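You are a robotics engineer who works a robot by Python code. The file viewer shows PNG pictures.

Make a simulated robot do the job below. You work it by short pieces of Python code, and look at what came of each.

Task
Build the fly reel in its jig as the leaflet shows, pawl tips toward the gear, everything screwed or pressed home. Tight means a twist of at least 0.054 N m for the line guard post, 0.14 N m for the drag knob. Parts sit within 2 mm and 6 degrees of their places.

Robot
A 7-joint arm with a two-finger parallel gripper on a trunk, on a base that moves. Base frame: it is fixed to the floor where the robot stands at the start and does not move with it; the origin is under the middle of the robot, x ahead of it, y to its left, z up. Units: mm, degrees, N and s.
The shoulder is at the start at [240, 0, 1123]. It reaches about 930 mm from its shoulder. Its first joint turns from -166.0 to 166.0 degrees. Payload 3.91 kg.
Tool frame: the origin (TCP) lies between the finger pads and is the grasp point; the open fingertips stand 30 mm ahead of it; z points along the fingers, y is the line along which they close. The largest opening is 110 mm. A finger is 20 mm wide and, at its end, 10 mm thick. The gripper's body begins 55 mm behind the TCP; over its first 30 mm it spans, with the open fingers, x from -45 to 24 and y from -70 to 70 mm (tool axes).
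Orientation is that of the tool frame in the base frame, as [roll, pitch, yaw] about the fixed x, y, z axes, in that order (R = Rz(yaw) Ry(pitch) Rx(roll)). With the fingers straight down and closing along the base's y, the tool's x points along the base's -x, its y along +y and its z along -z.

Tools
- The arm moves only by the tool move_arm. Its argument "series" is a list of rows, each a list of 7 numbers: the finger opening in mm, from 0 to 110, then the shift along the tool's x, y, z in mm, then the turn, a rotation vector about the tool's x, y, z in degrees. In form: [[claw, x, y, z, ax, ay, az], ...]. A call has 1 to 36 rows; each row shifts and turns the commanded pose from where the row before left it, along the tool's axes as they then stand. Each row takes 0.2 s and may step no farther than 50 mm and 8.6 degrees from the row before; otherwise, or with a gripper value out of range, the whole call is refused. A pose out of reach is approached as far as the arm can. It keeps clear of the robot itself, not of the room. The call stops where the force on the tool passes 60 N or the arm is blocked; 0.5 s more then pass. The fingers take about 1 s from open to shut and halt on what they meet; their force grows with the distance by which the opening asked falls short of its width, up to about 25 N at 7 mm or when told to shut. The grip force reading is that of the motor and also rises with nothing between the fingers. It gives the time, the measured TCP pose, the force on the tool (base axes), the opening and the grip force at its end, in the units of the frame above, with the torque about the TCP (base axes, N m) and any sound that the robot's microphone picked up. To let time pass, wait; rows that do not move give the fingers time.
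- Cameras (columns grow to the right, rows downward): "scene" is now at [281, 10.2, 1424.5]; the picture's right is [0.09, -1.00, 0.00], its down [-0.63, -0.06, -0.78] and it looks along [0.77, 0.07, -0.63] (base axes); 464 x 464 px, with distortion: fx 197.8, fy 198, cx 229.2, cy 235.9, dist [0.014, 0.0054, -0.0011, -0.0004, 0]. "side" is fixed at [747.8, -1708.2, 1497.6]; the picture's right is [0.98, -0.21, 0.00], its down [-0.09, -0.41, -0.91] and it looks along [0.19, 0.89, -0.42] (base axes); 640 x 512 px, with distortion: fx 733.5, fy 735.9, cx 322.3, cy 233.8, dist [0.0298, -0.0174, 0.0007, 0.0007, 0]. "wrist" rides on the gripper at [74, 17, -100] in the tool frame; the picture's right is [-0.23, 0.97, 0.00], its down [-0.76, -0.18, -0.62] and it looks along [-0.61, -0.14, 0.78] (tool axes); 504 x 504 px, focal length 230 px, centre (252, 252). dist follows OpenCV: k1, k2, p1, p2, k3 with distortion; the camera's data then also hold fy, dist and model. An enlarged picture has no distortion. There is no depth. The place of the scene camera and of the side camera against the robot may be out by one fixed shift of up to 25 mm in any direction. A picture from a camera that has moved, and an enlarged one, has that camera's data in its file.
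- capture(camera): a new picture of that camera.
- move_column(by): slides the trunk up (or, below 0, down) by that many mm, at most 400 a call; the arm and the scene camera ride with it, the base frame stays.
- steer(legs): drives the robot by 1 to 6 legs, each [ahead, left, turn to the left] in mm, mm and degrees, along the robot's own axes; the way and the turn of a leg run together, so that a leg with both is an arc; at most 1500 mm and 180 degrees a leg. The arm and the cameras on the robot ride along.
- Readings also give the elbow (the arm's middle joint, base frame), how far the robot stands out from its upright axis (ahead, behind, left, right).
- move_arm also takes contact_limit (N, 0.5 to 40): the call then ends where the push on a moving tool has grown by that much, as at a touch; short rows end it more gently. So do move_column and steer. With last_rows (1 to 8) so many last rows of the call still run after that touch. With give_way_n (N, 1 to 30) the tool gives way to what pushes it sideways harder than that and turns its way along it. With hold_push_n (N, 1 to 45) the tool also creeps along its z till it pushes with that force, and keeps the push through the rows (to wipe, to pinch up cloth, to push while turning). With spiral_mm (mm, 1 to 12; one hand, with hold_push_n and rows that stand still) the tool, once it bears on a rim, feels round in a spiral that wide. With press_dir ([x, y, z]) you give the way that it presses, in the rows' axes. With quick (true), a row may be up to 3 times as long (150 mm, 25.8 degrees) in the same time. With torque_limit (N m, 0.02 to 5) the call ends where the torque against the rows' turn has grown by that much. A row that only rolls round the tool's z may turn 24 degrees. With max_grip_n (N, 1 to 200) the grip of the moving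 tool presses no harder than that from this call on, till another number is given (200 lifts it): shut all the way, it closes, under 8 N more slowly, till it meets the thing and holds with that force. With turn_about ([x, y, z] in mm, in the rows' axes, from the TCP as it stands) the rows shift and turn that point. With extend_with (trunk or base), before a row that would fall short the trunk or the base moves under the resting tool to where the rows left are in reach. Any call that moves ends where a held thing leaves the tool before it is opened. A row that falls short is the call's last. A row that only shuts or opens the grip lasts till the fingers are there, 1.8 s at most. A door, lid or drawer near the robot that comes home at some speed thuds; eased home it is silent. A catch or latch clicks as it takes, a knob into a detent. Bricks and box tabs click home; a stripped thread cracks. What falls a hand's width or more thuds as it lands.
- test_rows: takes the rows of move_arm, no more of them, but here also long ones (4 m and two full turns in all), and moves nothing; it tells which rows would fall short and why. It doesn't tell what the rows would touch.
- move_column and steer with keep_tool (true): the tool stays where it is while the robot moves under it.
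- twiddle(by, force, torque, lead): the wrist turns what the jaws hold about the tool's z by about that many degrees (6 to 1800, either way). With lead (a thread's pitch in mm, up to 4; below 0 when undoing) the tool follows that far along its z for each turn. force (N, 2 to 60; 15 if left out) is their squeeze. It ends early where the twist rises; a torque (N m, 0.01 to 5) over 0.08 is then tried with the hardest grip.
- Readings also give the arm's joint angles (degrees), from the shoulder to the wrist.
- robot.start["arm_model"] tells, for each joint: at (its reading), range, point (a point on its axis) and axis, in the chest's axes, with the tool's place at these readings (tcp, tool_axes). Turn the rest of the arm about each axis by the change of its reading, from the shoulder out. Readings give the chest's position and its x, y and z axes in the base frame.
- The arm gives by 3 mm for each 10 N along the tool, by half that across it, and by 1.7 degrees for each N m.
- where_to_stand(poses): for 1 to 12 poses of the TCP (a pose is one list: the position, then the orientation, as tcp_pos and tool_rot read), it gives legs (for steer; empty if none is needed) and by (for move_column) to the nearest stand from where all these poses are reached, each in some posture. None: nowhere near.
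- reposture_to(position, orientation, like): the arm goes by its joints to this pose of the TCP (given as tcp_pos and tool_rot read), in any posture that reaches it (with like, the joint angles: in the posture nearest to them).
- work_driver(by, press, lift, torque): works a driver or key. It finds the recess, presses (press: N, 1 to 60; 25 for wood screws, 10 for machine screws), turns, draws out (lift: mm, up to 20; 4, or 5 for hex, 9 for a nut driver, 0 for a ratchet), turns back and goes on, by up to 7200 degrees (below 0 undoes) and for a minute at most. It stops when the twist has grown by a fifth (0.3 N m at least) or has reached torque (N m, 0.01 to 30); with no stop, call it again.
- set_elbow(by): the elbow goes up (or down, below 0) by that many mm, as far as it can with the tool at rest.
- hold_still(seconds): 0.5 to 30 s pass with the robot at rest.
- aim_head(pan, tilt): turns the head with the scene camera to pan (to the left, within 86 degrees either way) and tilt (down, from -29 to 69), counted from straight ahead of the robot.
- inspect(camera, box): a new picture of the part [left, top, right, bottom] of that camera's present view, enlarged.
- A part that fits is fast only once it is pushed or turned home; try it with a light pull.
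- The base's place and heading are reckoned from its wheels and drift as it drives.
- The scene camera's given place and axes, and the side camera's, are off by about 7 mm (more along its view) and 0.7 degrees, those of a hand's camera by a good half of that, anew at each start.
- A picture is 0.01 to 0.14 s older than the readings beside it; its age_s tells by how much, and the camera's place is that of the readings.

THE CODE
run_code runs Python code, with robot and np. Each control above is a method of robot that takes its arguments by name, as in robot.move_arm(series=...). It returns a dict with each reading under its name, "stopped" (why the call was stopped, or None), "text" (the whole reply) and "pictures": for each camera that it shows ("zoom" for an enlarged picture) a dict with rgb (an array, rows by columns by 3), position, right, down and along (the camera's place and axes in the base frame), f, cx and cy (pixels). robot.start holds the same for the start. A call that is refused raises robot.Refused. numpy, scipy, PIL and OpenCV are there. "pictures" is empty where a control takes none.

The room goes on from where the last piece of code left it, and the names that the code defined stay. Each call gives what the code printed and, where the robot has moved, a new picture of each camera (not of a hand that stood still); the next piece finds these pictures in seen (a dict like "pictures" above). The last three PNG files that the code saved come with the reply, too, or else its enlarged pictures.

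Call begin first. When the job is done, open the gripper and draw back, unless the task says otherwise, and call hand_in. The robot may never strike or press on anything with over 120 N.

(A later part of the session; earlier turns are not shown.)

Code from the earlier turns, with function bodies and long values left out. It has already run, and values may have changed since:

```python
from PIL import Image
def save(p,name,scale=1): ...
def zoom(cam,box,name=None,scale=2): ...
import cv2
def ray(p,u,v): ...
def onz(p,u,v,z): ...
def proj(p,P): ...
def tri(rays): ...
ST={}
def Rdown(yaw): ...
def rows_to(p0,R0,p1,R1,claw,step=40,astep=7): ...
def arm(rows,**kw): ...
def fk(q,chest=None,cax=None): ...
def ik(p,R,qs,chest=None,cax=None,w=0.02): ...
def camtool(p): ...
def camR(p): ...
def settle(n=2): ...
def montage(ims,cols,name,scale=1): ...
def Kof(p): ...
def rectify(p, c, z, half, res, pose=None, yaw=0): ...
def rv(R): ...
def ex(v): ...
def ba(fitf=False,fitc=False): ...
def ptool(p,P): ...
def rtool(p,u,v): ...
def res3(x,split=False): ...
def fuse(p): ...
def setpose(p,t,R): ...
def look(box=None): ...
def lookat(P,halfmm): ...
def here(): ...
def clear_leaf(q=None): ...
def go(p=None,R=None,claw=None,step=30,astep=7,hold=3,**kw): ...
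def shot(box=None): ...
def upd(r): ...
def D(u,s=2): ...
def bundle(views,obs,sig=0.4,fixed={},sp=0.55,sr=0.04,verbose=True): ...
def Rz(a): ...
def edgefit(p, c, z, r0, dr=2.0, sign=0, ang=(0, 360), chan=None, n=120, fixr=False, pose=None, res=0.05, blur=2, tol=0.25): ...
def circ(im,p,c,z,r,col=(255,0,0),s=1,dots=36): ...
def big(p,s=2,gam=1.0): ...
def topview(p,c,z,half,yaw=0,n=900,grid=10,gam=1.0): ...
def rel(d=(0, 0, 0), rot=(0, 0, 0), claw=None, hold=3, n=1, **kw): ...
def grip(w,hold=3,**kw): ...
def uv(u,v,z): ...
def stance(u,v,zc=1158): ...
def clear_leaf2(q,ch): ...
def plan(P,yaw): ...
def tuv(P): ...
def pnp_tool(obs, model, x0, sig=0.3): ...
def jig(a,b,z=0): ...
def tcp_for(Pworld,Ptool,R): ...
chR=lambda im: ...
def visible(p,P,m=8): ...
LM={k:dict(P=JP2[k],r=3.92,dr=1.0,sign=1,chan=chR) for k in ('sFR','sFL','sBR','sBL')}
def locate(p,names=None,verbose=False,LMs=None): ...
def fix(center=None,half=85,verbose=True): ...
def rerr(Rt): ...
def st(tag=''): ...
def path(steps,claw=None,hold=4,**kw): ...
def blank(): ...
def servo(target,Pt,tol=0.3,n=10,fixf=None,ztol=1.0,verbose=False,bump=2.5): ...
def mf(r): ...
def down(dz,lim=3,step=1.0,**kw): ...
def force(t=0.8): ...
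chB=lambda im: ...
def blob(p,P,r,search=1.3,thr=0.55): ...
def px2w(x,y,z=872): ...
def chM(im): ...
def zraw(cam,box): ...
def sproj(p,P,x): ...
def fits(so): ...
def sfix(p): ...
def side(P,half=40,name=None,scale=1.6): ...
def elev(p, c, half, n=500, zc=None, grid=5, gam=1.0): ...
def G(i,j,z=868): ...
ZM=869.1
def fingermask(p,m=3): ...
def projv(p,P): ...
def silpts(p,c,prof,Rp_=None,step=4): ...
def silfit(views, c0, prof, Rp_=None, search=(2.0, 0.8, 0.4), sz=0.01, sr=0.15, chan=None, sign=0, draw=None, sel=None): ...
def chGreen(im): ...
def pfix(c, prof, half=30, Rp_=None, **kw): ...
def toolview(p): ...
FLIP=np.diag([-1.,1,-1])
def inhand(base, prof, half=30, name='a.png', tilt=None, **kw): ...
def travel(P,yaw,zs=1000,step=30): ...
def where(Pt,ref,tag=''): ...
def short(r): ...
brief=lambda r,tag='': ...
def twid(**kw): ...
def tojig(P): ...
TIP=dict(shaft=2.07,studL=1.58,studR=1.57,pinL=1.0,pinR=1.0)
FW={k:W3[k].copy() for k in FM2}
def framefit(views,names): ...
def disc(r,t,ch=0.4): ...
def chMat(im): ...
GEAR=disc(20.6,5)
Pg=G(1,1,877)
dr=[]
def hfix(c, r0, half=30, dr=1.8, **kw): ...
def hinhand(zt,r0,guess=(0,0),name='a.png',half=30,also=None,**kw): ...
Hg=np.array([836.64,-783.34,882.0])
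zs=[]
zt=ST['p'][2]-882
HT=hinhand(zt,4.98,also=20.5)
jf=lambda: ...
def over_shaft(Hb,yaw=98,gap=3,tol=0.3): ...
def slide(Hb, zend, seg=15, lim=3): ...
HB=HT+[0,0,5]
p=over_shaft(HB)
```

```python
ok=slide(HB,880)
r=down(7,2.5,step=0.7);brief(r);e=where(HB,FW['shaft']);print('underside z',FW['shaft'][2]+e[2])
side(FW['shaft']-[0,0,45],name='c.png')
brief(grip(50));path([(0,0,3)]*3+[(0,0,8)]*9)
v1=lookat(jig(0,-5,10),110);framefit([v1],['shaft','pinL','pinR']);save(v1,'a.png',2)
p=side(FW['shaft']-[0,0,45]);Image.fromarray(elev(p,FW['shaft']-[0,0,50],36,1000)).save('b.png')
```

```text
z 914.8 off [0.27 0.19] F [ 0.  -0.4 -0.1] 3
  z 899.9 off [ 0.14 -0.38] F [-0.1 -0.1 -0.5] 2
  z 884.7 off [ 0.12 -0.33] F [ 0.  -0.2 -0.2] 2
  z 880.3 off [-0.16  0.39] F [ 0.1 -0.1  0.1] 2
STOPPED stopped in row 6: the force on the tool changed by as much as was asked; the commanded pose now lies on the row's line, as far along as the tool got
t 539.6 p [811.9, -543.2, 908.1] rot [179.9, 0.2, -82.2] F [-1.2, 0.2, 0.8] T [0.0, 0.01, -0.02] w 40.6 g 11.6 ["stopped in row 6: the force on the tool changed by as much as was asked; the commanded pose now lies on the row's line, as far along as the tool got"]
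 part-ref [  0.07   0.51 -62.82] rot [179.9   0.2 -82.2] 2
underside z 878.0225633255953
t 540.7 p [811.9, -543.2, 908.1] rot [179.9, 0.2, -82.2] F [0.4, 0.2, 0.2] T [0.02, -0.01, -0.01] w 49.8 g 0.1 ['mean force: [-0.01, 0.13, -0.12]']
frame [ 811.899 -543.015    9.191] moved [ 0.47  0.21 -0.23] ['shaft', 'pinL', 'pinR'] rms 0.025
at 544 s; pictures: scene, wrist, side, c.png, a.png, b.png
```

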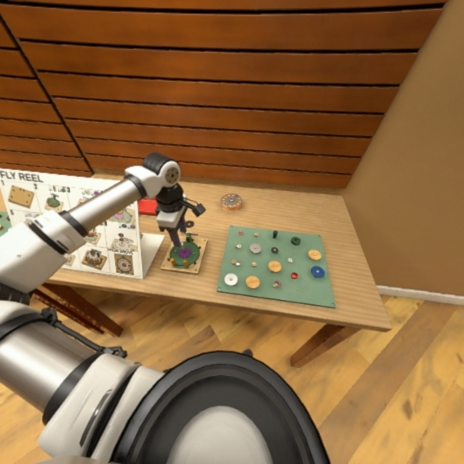

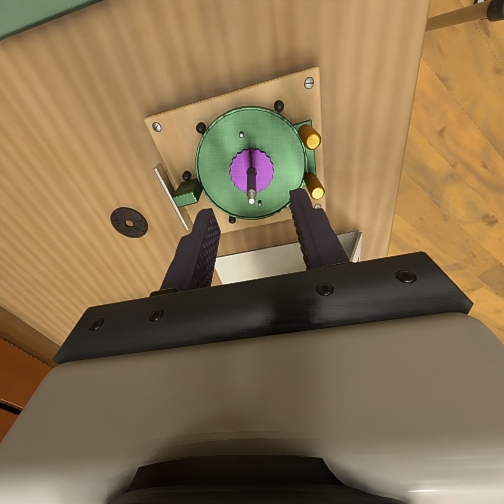

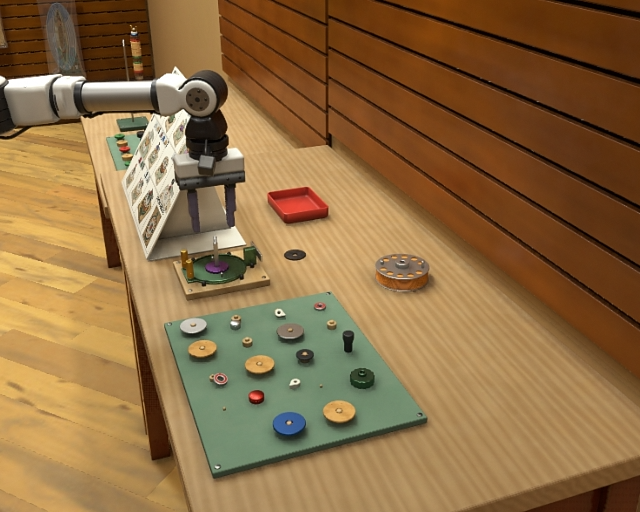

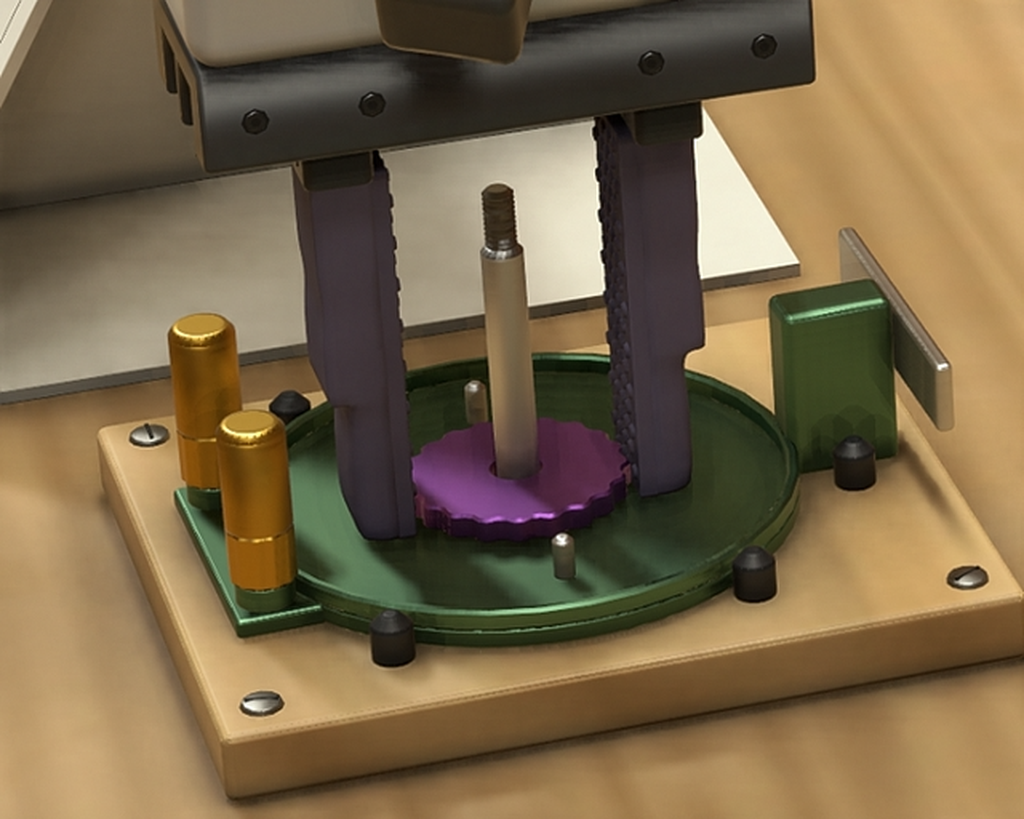

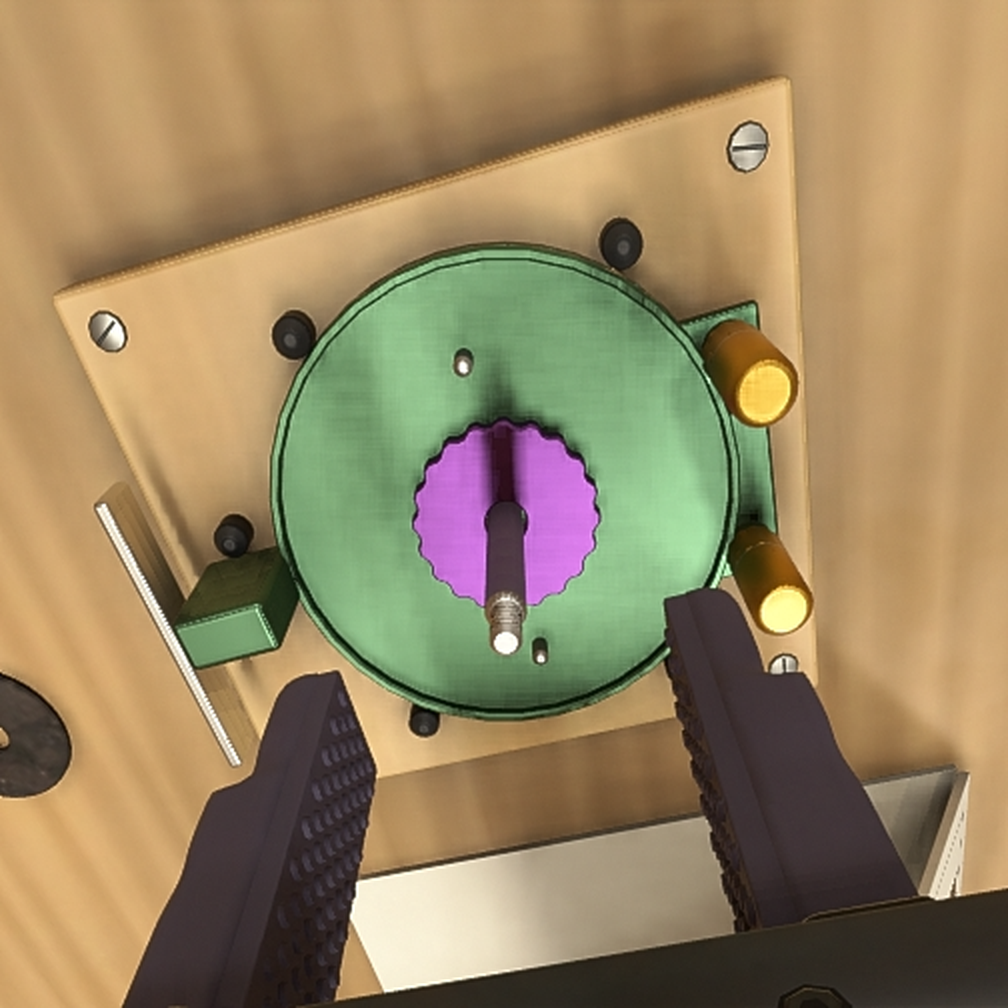

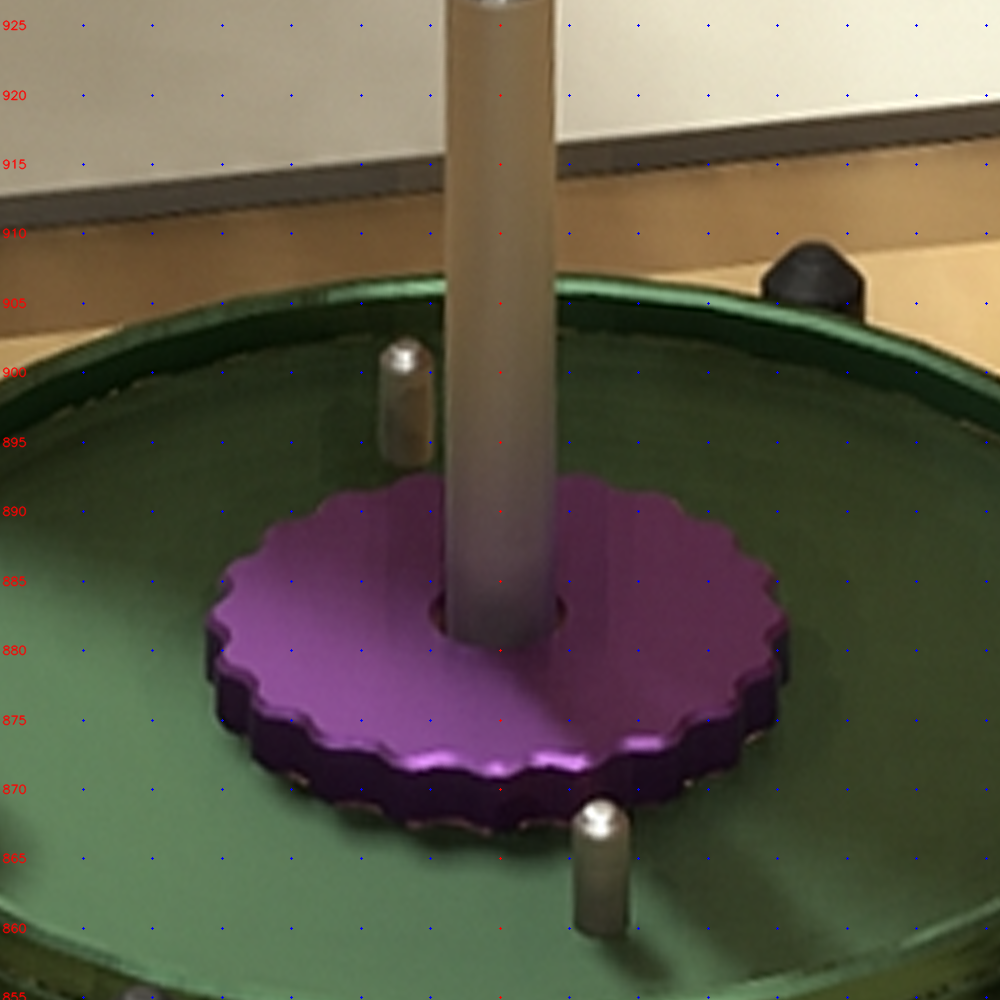

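```python
Pw=uv(750.5,-1015.5,876)
travel(Pw,98);grip(40)
PV=[]
for d,y in (((0,0,52),98),((0,0,52),20),((0,0,52),170)):
    go(Pw+d,Rdown(y),step=10,astep=8);PV.append(lookat(Pw,20))
montage([topview(p,Pw,876,18,0,600,5) for p in PV],3,'a.png')
montage([big(p,1) for p in PV],3,'b.png')
go(Pw+[0,0,90],Rdown(98),step=10,astep=8)
p=side(Pw);Image.fromarray(elev(p,Pw,18,800)).save('c.png')
```

```text
at 562 s; pictures: scene, wrist, side, a.png, b.png, c.png
```

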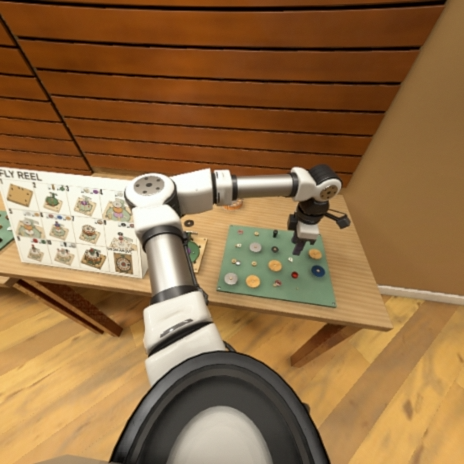

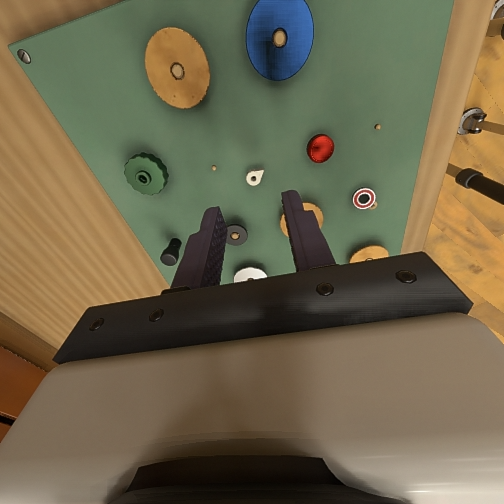

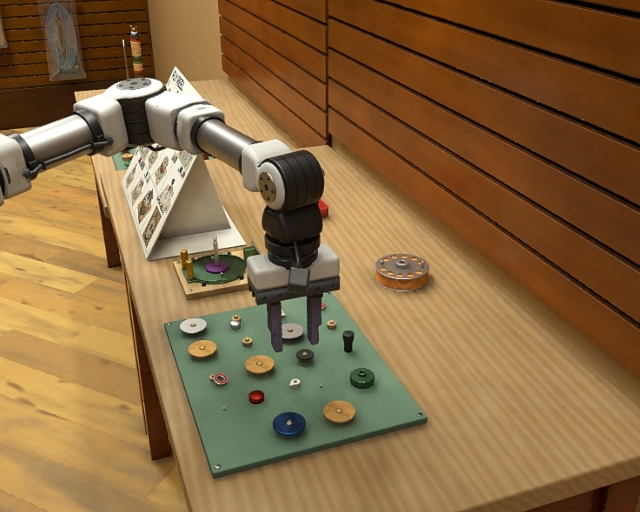

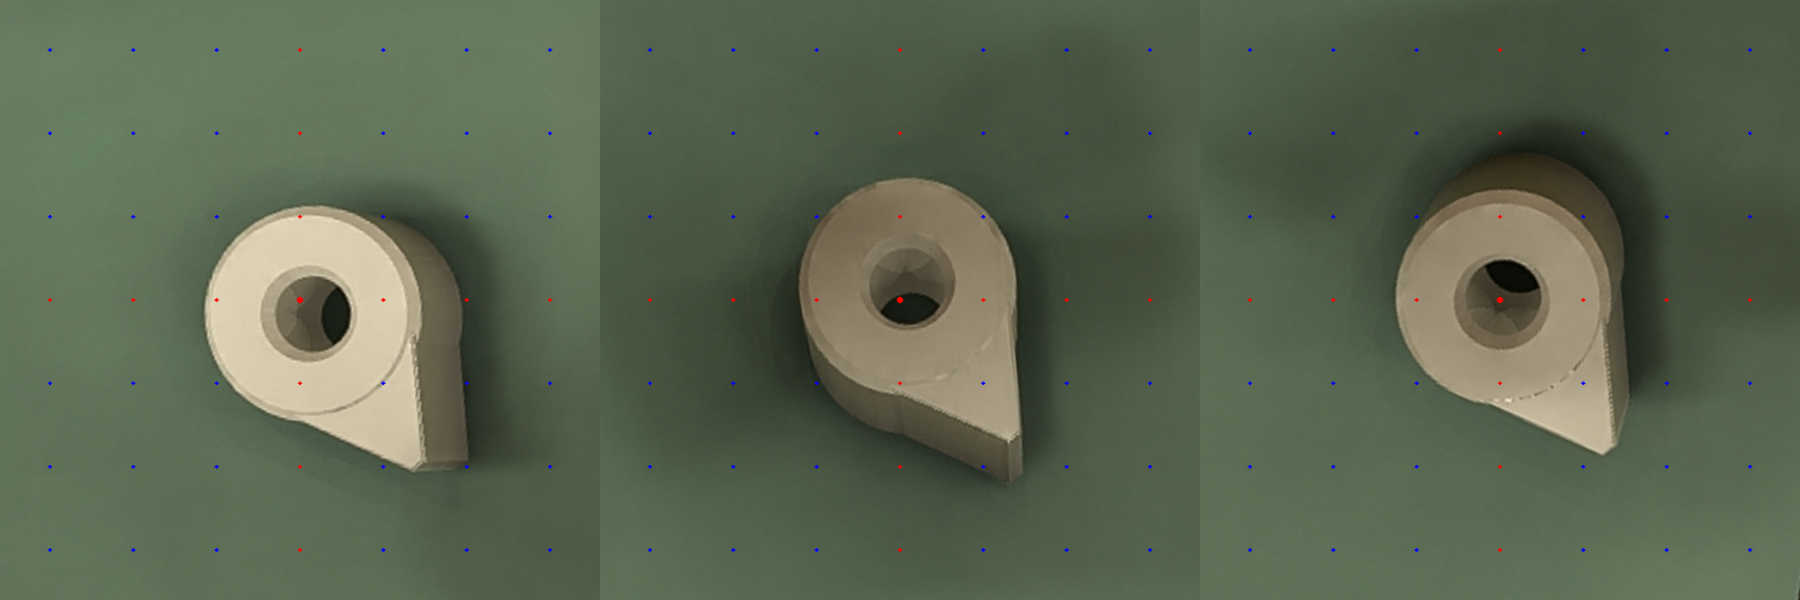

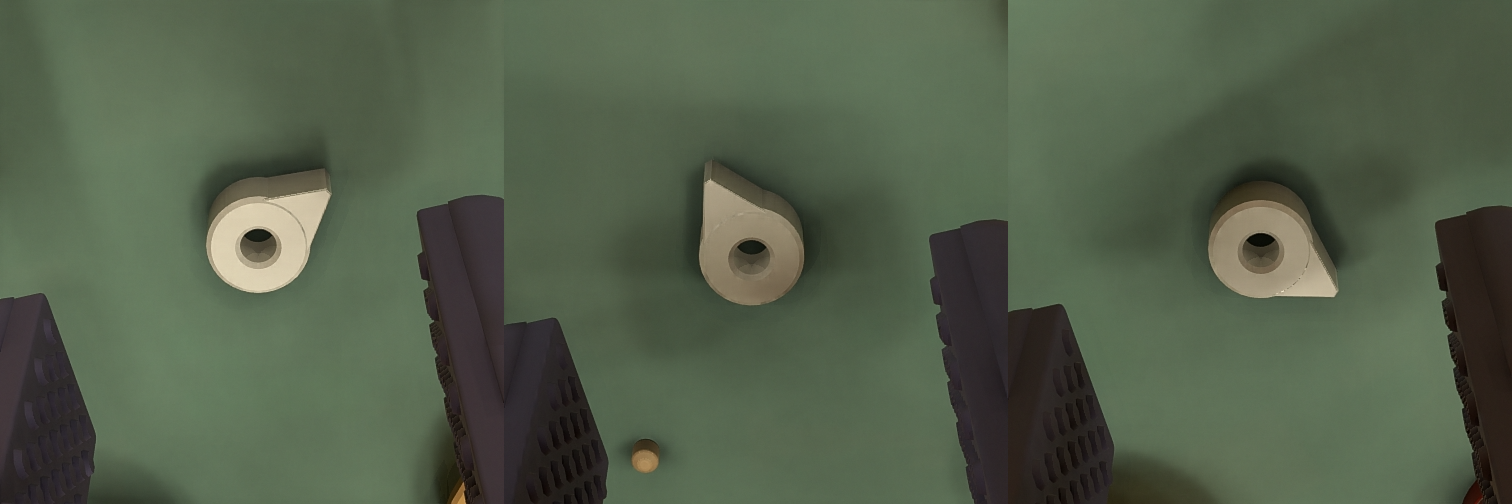

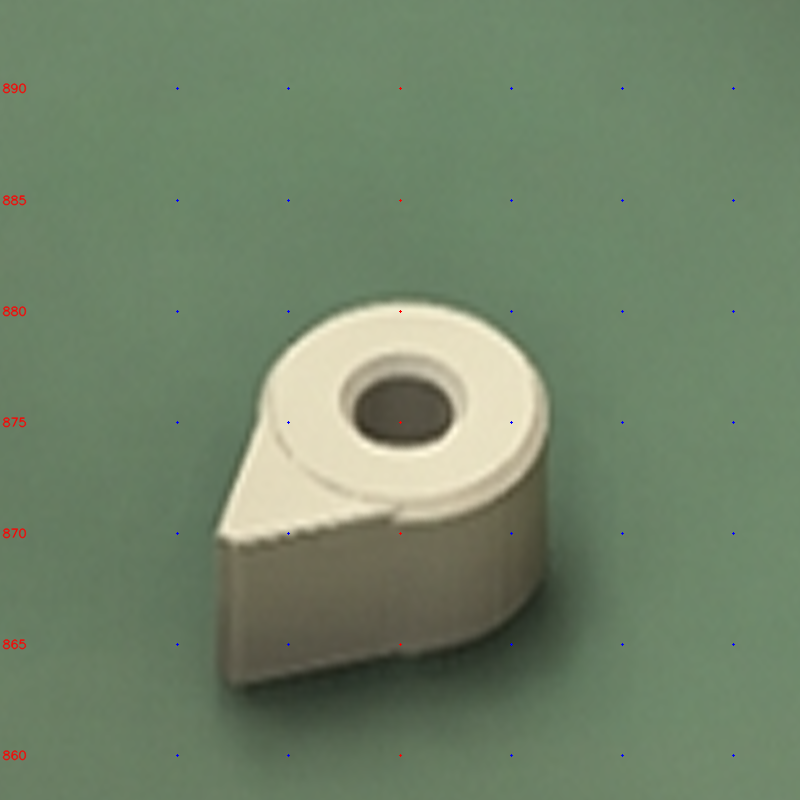

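```python
def wedge(a):
    t=np.linspace(0.1,0.9,20)[:,None];out=[]
    for sg in (-1,1):
        A=np.array([3.3,sg*5.3]);B=np.array([11.3,sg*0.45]);d=(B-A)/np.linalg.norm(B-A);n_=sg*np.array([-d[1],d[0]])
        out.append((A+(B-A)*t,n_))
    R2=Rz(a)[:2,:2];return [(P@R2.T,R2@n_) for P,n_ in out]
def tipangle(p,c,z,a0,rng=25):
    g=cv2.GaussianBlur(p['rgb'].astype(np.float32).mean(2),(0,0),0.8);best=[]
    for a in np.arange(a0-rng,a0+rng,0.25):
        sc=0
        for P,n_ in wedge(a):
            v=[]
            for o in (-0.3,0.3):
                u=projv(p,np.c_[P+c[:2]+o*n_,np.full(len(P),z)]).astype(np.float32);v.append(cv2.remap(g,u[None,:,0],u[None,:,1],cv2.INTER_LINEAR)[0])
            sc+=np.sqrt(np.maximum(v[0]-v[1],0)).mean()
        best.append((sc,a))
    b=np.array(best);w=np.maximum(b[:,0]-0.93*b[:,0].max(),0);return float((w*b[:,1]).sum()/w.sum())
def drawpawl(im,p,c,z,a,s=2):
    circ(im,p,c,z,2.9,s=s,dots=12);circ(im,p,c,z,6.0,s=s,dots=24)
    for P,n_ in wedge(a):
        for u in projv(p,np.c_[P+c[:2],np.full(len(P),z)])[::3]: cv2.circle(im,tuple(int(round(v*16)) for v in (u+0.5)*s-0.5),20,(0,0,255),-1,cv2.LINE_AA,4)
rays=[]
for p in PV:
    x,qf=edgefit(p,Pw,876,2.9,1.4,fixr=True);x2,q2=edgefit(p,x,876,6.3,0.6,sign=-1);print(x,qf,x2,q2,tipangle(p,x,875.8,-144));rays.append(ray(p,*proj(p,[x[0],x[1],876])))
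Hp,e=tri(rays);print(Hp,e)
Hp[2]=876.1
yaw=215.7
grip(24)
go(Hp+[0,0,45],Rdown(yaw),step=8,astep=8);print(ST['r']['joint angles'])
p=hfix(Hp,2.9,20);print(p['res']);im=big(p);a=tipangle(p,Hp,875.9,-144);drawpawl(im,p,Hp,876.1,a);print(a);Image.fromarray(im).save('a.png')
```

```text
[ 888.518 -896.692    2.9  ] 0.8583333333333333 [ 888.45  -896.85     6.063] 0.825 -143.07860920628985
[ 890.481 -897.463    2.9  ] 0.7083333333333334 [ 890.45  -897.111    6.131] 0.75 -149.18342720402802
[ 889.141 -896.63     2.9  ] 0.9083333333333333 [ 889.395 -896.736    6.461] 0.85 -144.54601884901498
[ 889.308 -897.252  877.42 ] [0.844467720559593, 0.5477906327146729, 0.5715042454422474]
[-35.6, 94.1, 96.4, 110.7, 88.2, 82.6, -101.6]
(2.72, 0.88)
-144.8284351947511
at 568 s; pictures: scene, wrist, side, a.png
```

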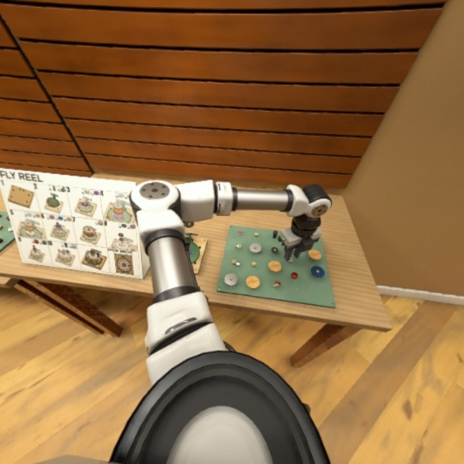

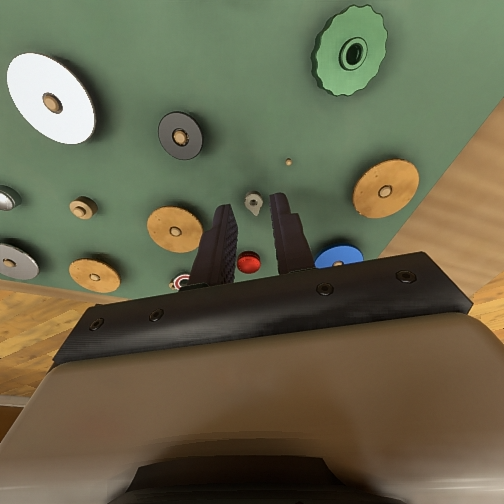

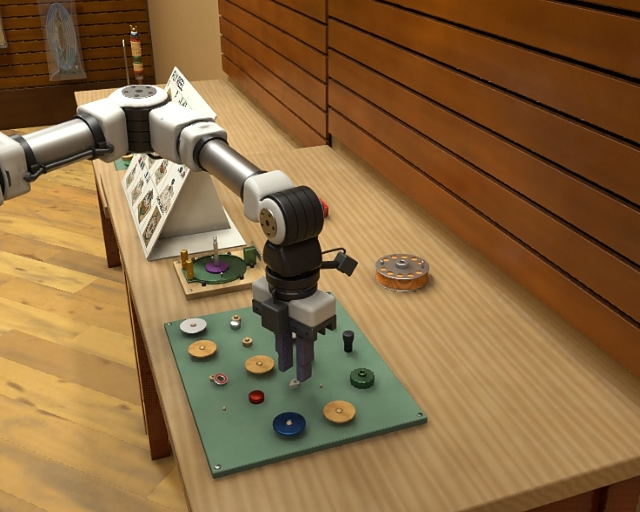

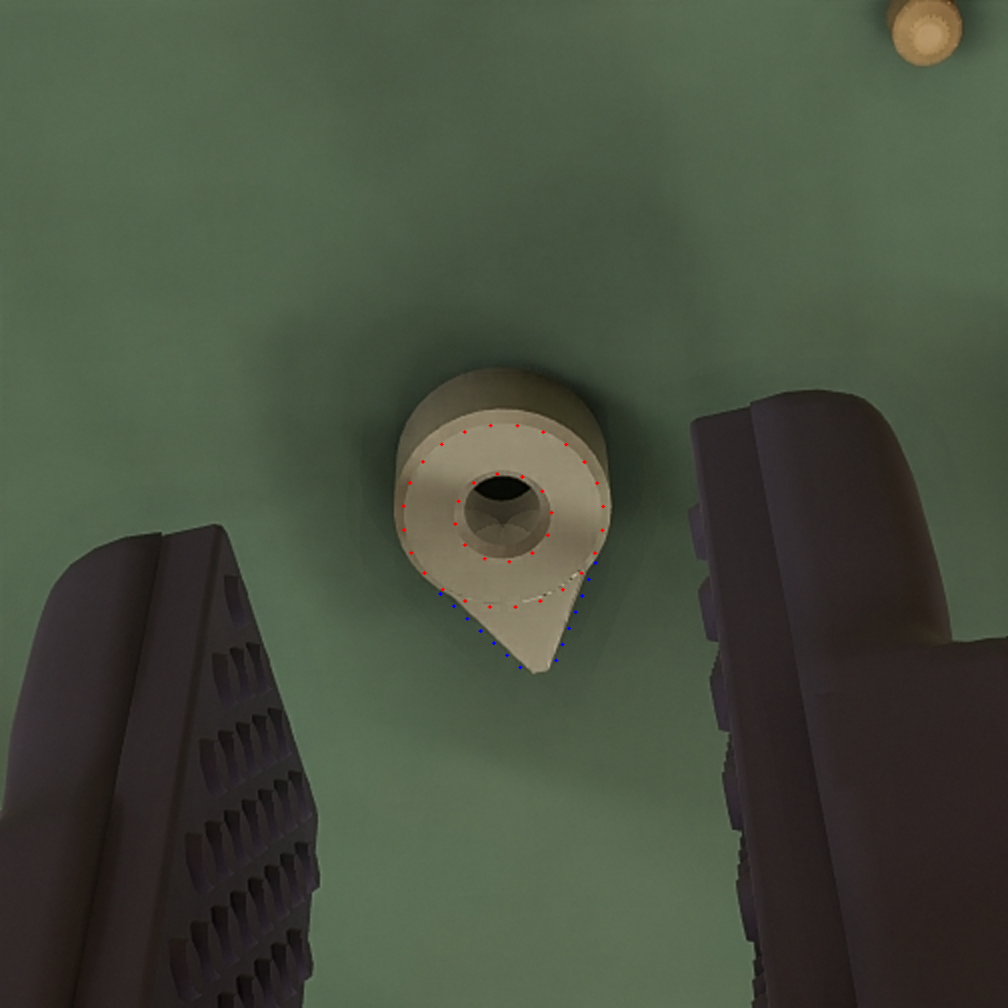

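```python
PAWL=disc(6.5,7,0.5)
def notwedge(a): return lambda L: np.abs((np.degrees(np.arctan2(L[:,1],L[:,0]))-a+180)%360-180)>68
Bp=Hp-[0,0,7]
pf=lambda:pfix(Bp,PAWL,20,chan=chGreen,sign=1,sel=notwedge(-144.5))
p=pf();print(p['res'],p['t']-Bp)
go(Bp+[0,0,33],Rdown(yaw),step=3,contact_limit=2)
p=servo(Bp+[0,0,31.3],[0,0,0],tol=0.45,ztol=0.6,fixf=pf)
print(force())
grip(17);brief(grip(0,max_grip_n=5));brief(grip(0,max_grip_n=14))
zb=ST['p'][2]-ZM;print(zb)
path([(0,0,2)]*3+[(0,0,5)]*5)
def pawl_inhand(zb,a0):
    # a0: tip angle in tool axes (0 = toward the camera)
    p=toolview(lookat(ST['p']+ST['R']@np.array([0,0,zb-4]),20))
    c,sw,qf=silfit(p,[0,0,zb],PAWL,FLIP,sel=notwedge(180-a0))
    x,q2=edgefit(p,c,zb-7,2.85,0.5)
    a=tipangle(p,c,zb-6.8,a0);im=big(p,2,0.8);drawpawl(im,p,c,zb-7,a);Image.fromarray(im).save('a.png')
    print('pawl in hand',c.round(2),sw,qf,'hole',x.round(2),round(q2,2),'tip',round(a,1));return c,a
HB,At=pawl_inhand(zb,180);side(ST['p']-[0,0,25],name='b.png')
```

```text
(0.04, 1.0) [-0.278  0.506 50.939]
servo 3 err [-0.01  0.26 -0.23] rot [-179.99   -0.28   35.67] (0.0, 0.91)
[0.35 0.04 0.15]
t 577.4 p [890.4, -896.9, 900.3] rot [-180.0, -0.3, 35.7] F [0.2, -0.2, -0.2] T [-0.02, 0.01, 0.02] w 13.1 g 3.4 ['mean force: [-0.07, -0.19, 0.13]']
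t 578.3 p [890.4, -896.9, 900.3] rot [-180.0, -0.3, 35.7] F [-0.6, -0.2, -0.6] T [-0.01, 0.0, 0.01] w 12.9 g 14.0 ['mean force: [-0.1, -0.03, -0.38]']
31.63035178493942
pawl in hand [-0.03  0.05 31.63] -0.03 1.0 hole [-0.15  0.01  2.77] 0.8 tip 165.6
at 581 s; pictures: scene, wrist, side, a.png, b.png
```

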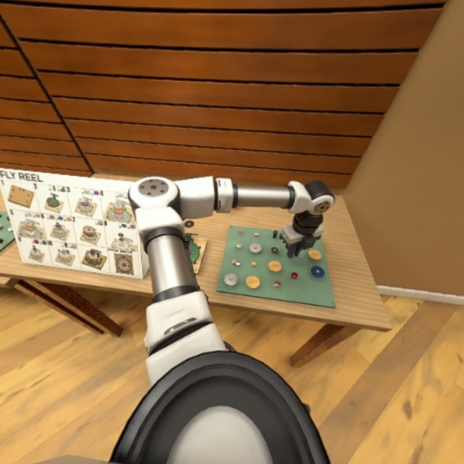

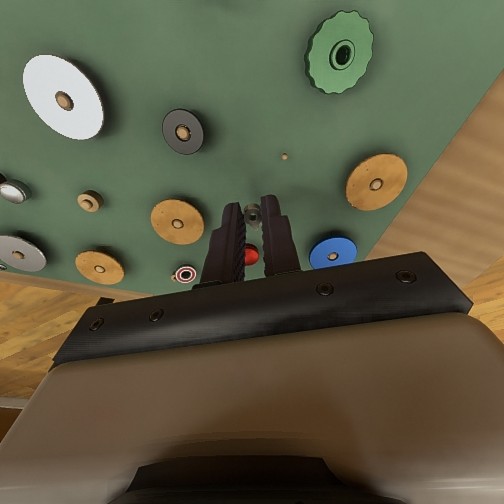

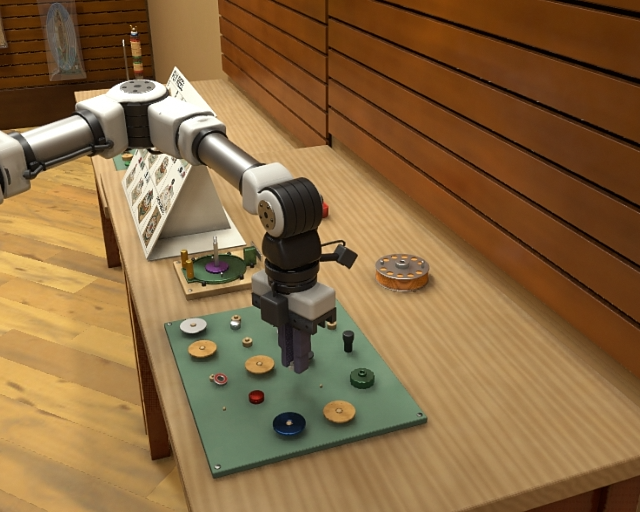

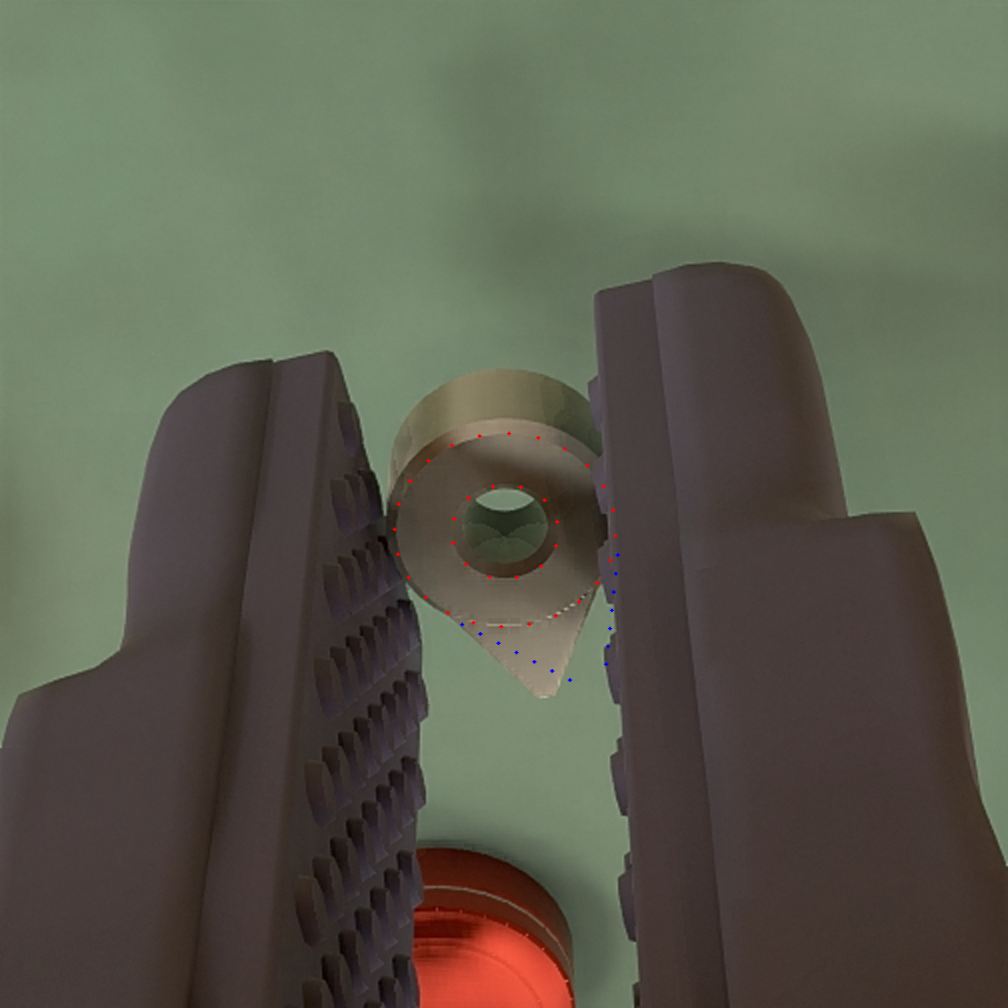

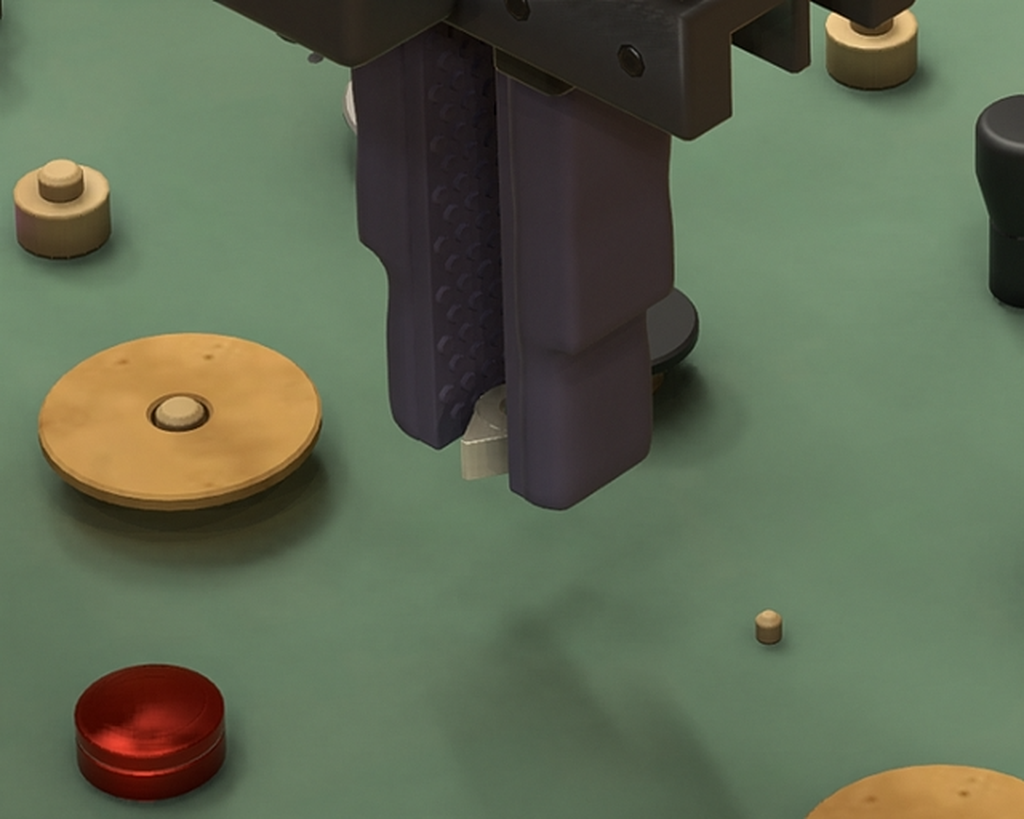

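```python
def tipangle(p,c,z,a0,rng=14):
    g=cv2.GaussianBlur(p['rgb'].astype(np.float32),(0,0),0.8);best=[]
    for a in np.arange(a0-rng,a0+rng,0.25):
        sc=0
        for P,n_ in wedge(a):
            v=[];P=P[5:]
            for o in (-0.45,0.15):
                u=projv(p,np.c_[P+c[:2]+o*n_,np.full(len(P),z)]).astype(np.float32);v.append(cv2.remap(g,u[None,:,0],u[None,:,1],cv2.INTER_LINEAR)[0])
            sc+=np.sqrt(np.linalg.norm(v[0]-v[1],axis=1)).mean()
        best.append((sc,a))
    b=np.array(best);w=np.maximum(b[:,0]-0.9*b[:,0].max(),0);return float((w*b[:,1]).sum()/w.sum())
HB,At=pawl_inhand(zb,180)
for k in ('pinL','pinR'): FW[k][2]=885.0
travel(jig(-15,-45),99)
v1=lookat(jig(0,-5,10),110)
go(jig(25,-40,122),Rdown(105),step=12);v2=lookat(jig(0,-5,10),110)
framefit([v1,v2],['shaft','pinL','pinR'])
for v in (v1,v2):
    for k in ('pinL','pinR','shaft'):
        (x,qf),g=blob(v,FW[k],TIP[k]);print(k,(x[:2]-FW[k][:2]).round(2),x[2].round(2),round(qf,2),int(g))
pR=FW['pinR'].copy();d=FW['shaft']-pR;aR=np.degrees(np.arctan2(d[1],d[0]));yawR=aR+(At-180);print(aR,yawR)
go(pR+[0,0,HB[2]+70],Rdown(yawR),step=10)
go(pR+[0,0,HB[2]+8],Rdown(yawR),step=6,contact_limit=3)
p=servo(pR+[0,0,2.5],HB,tol=0.3,fixf=jf);side(pR,name='b.png');save(p,'c.png',2)
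```

```text
pawl in hand [-0.03  0.04 31.63] -0.03 1.0 hole [-0.15  0.02  2.77] 0.81 tip 180.2
frame [ 811.911 -543.185    9.182] moved [ 0.01 -0.17 -0.01] ['pinR', 'pinR'] rms 0.032
pinL [-0.09 -0.13] 0.77 0.69 228
pinR [-0.   -0.04] 1.06 1.0 254
shaft [-1.22  0.24] 1.73 0.64 254
pinL [-0.87 -1.29] 0.95 0.81 48
pinR [0.01 0.05] 1.03 1.0 234
shaft [-0.78 -0.63] 2.25 0.67 47
99.43613306678425 99.59518253399686
servo 2 err [ 0.08 -0.09 -0.45] rot [-179.81    0.02  -80.22] {'sFR': 0.01, 'sBR': 0.03}
at 595 s; pictures: scene, wrist, side, a.png, b.png, c.png
```

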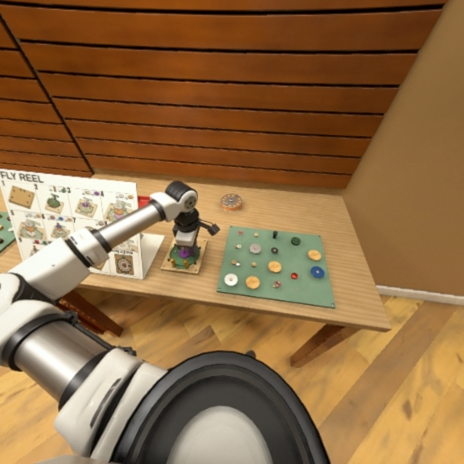

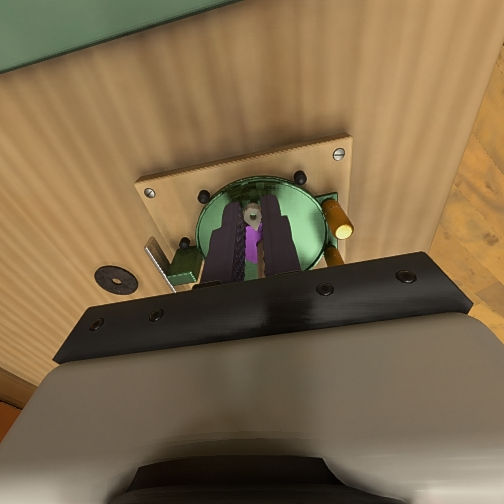

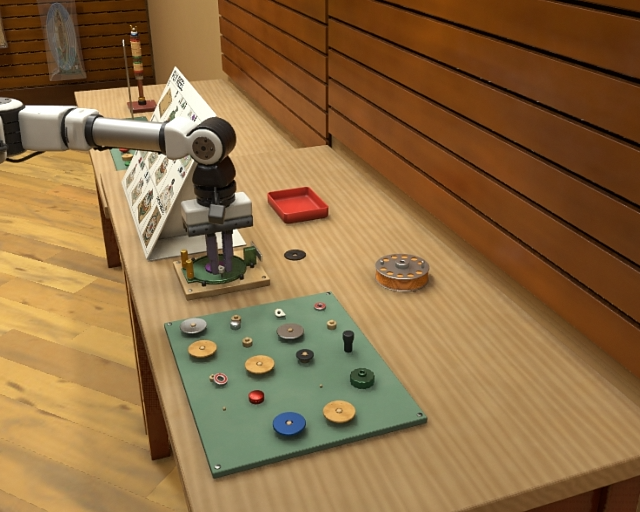

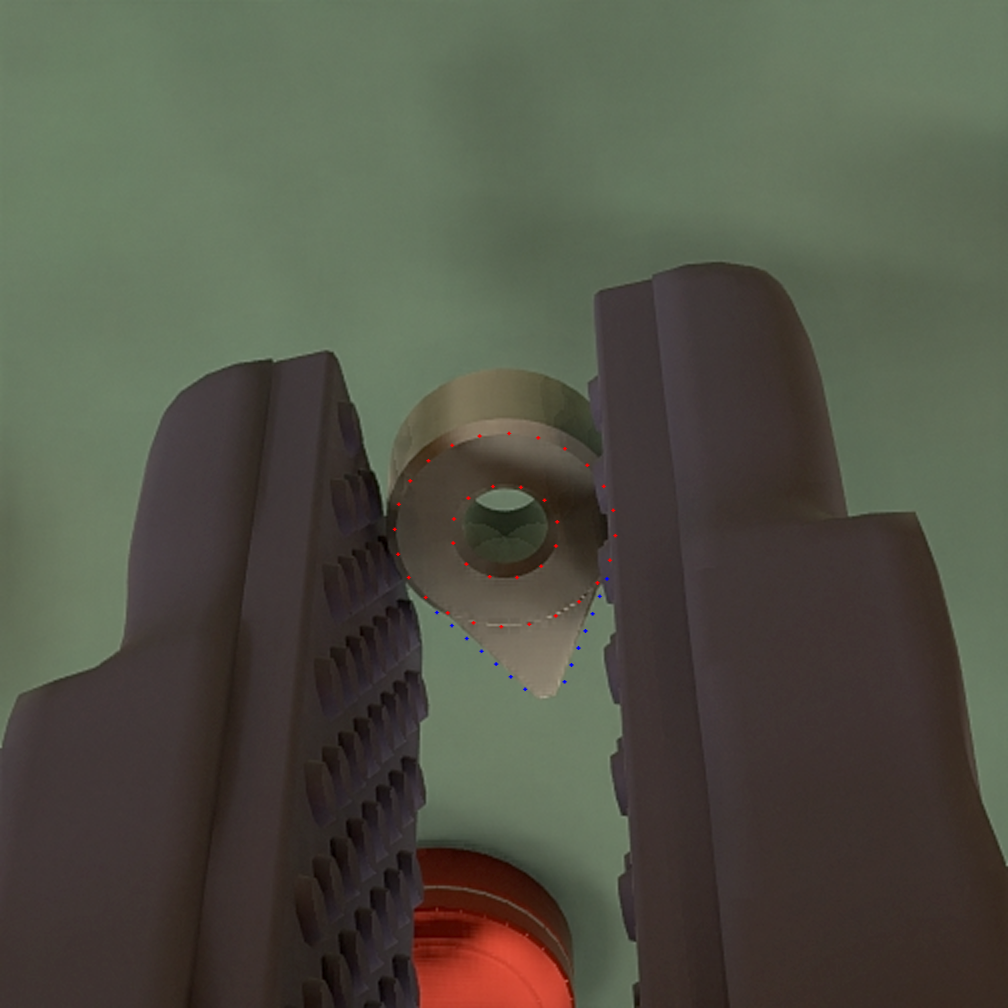

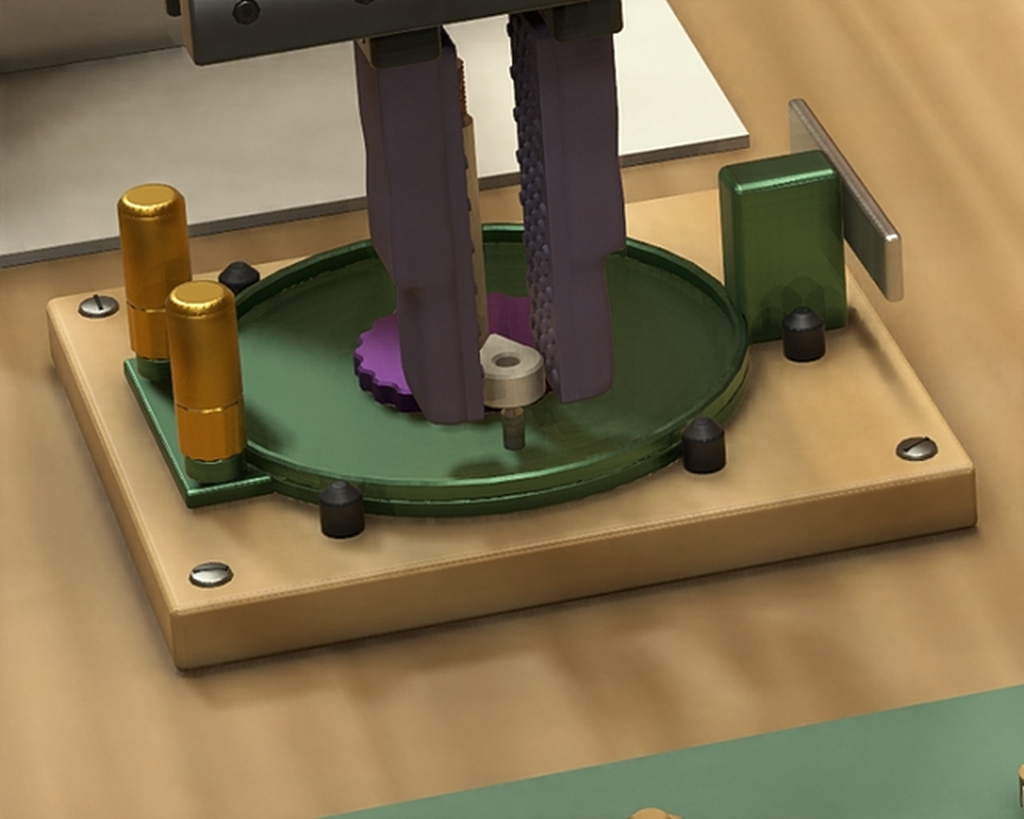

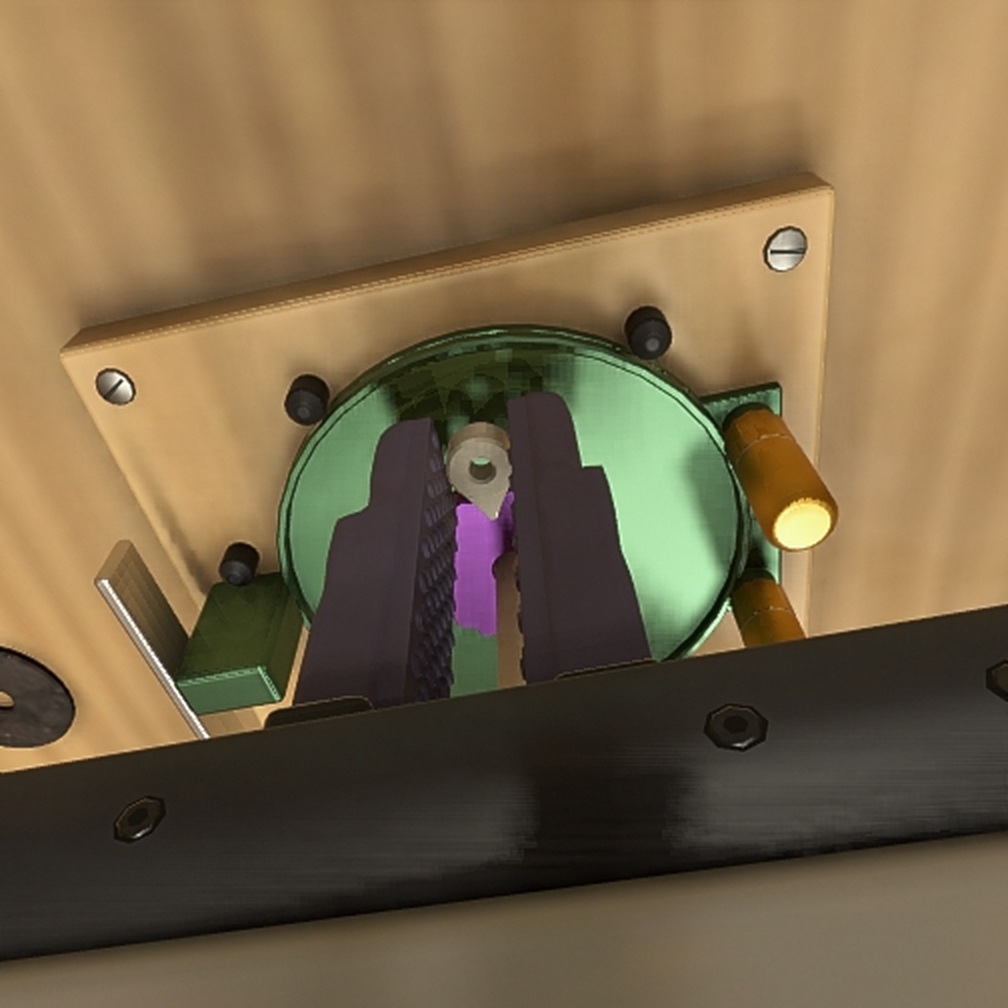

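```python
r=down(13,2.5,step=0.7);brief(r);e=where(HB,pR);print('underside z',pR[2]+e[2])
pawl_inhand(zb,180);side(pR,name='b.png')
```

```text
STOPPED stopped in row 8: the force on the tool changed by as much as was asked; the commanded pose now lies on the row's line, as far along as the tool got
t 596.6 p [818.2, -576.1, 915.8] rot [-179.8, 0.1, -80.2] F [-0.4, 0.2, 0.6] T [0.01, -0.01, 0.01] w 12.9 g 13.5 ["stopped in row 8: the force on the tool changed by as much as was asked; the commanded pose now lies on the row's line, as far along as the tool got"]
 part-ref [ 0.13 -0.41 -1.21] rot [-179.8    0.1  -80.2] 2
underside z 883.7890637413385
pawl in hand [-0.04  0.03 31.63] 0.01 1.0 hole [-0.15  0.03  2.77] 0.9 tip 180.5
at 597 s; pictures: scene, wrist, side, a.png, b.png
```

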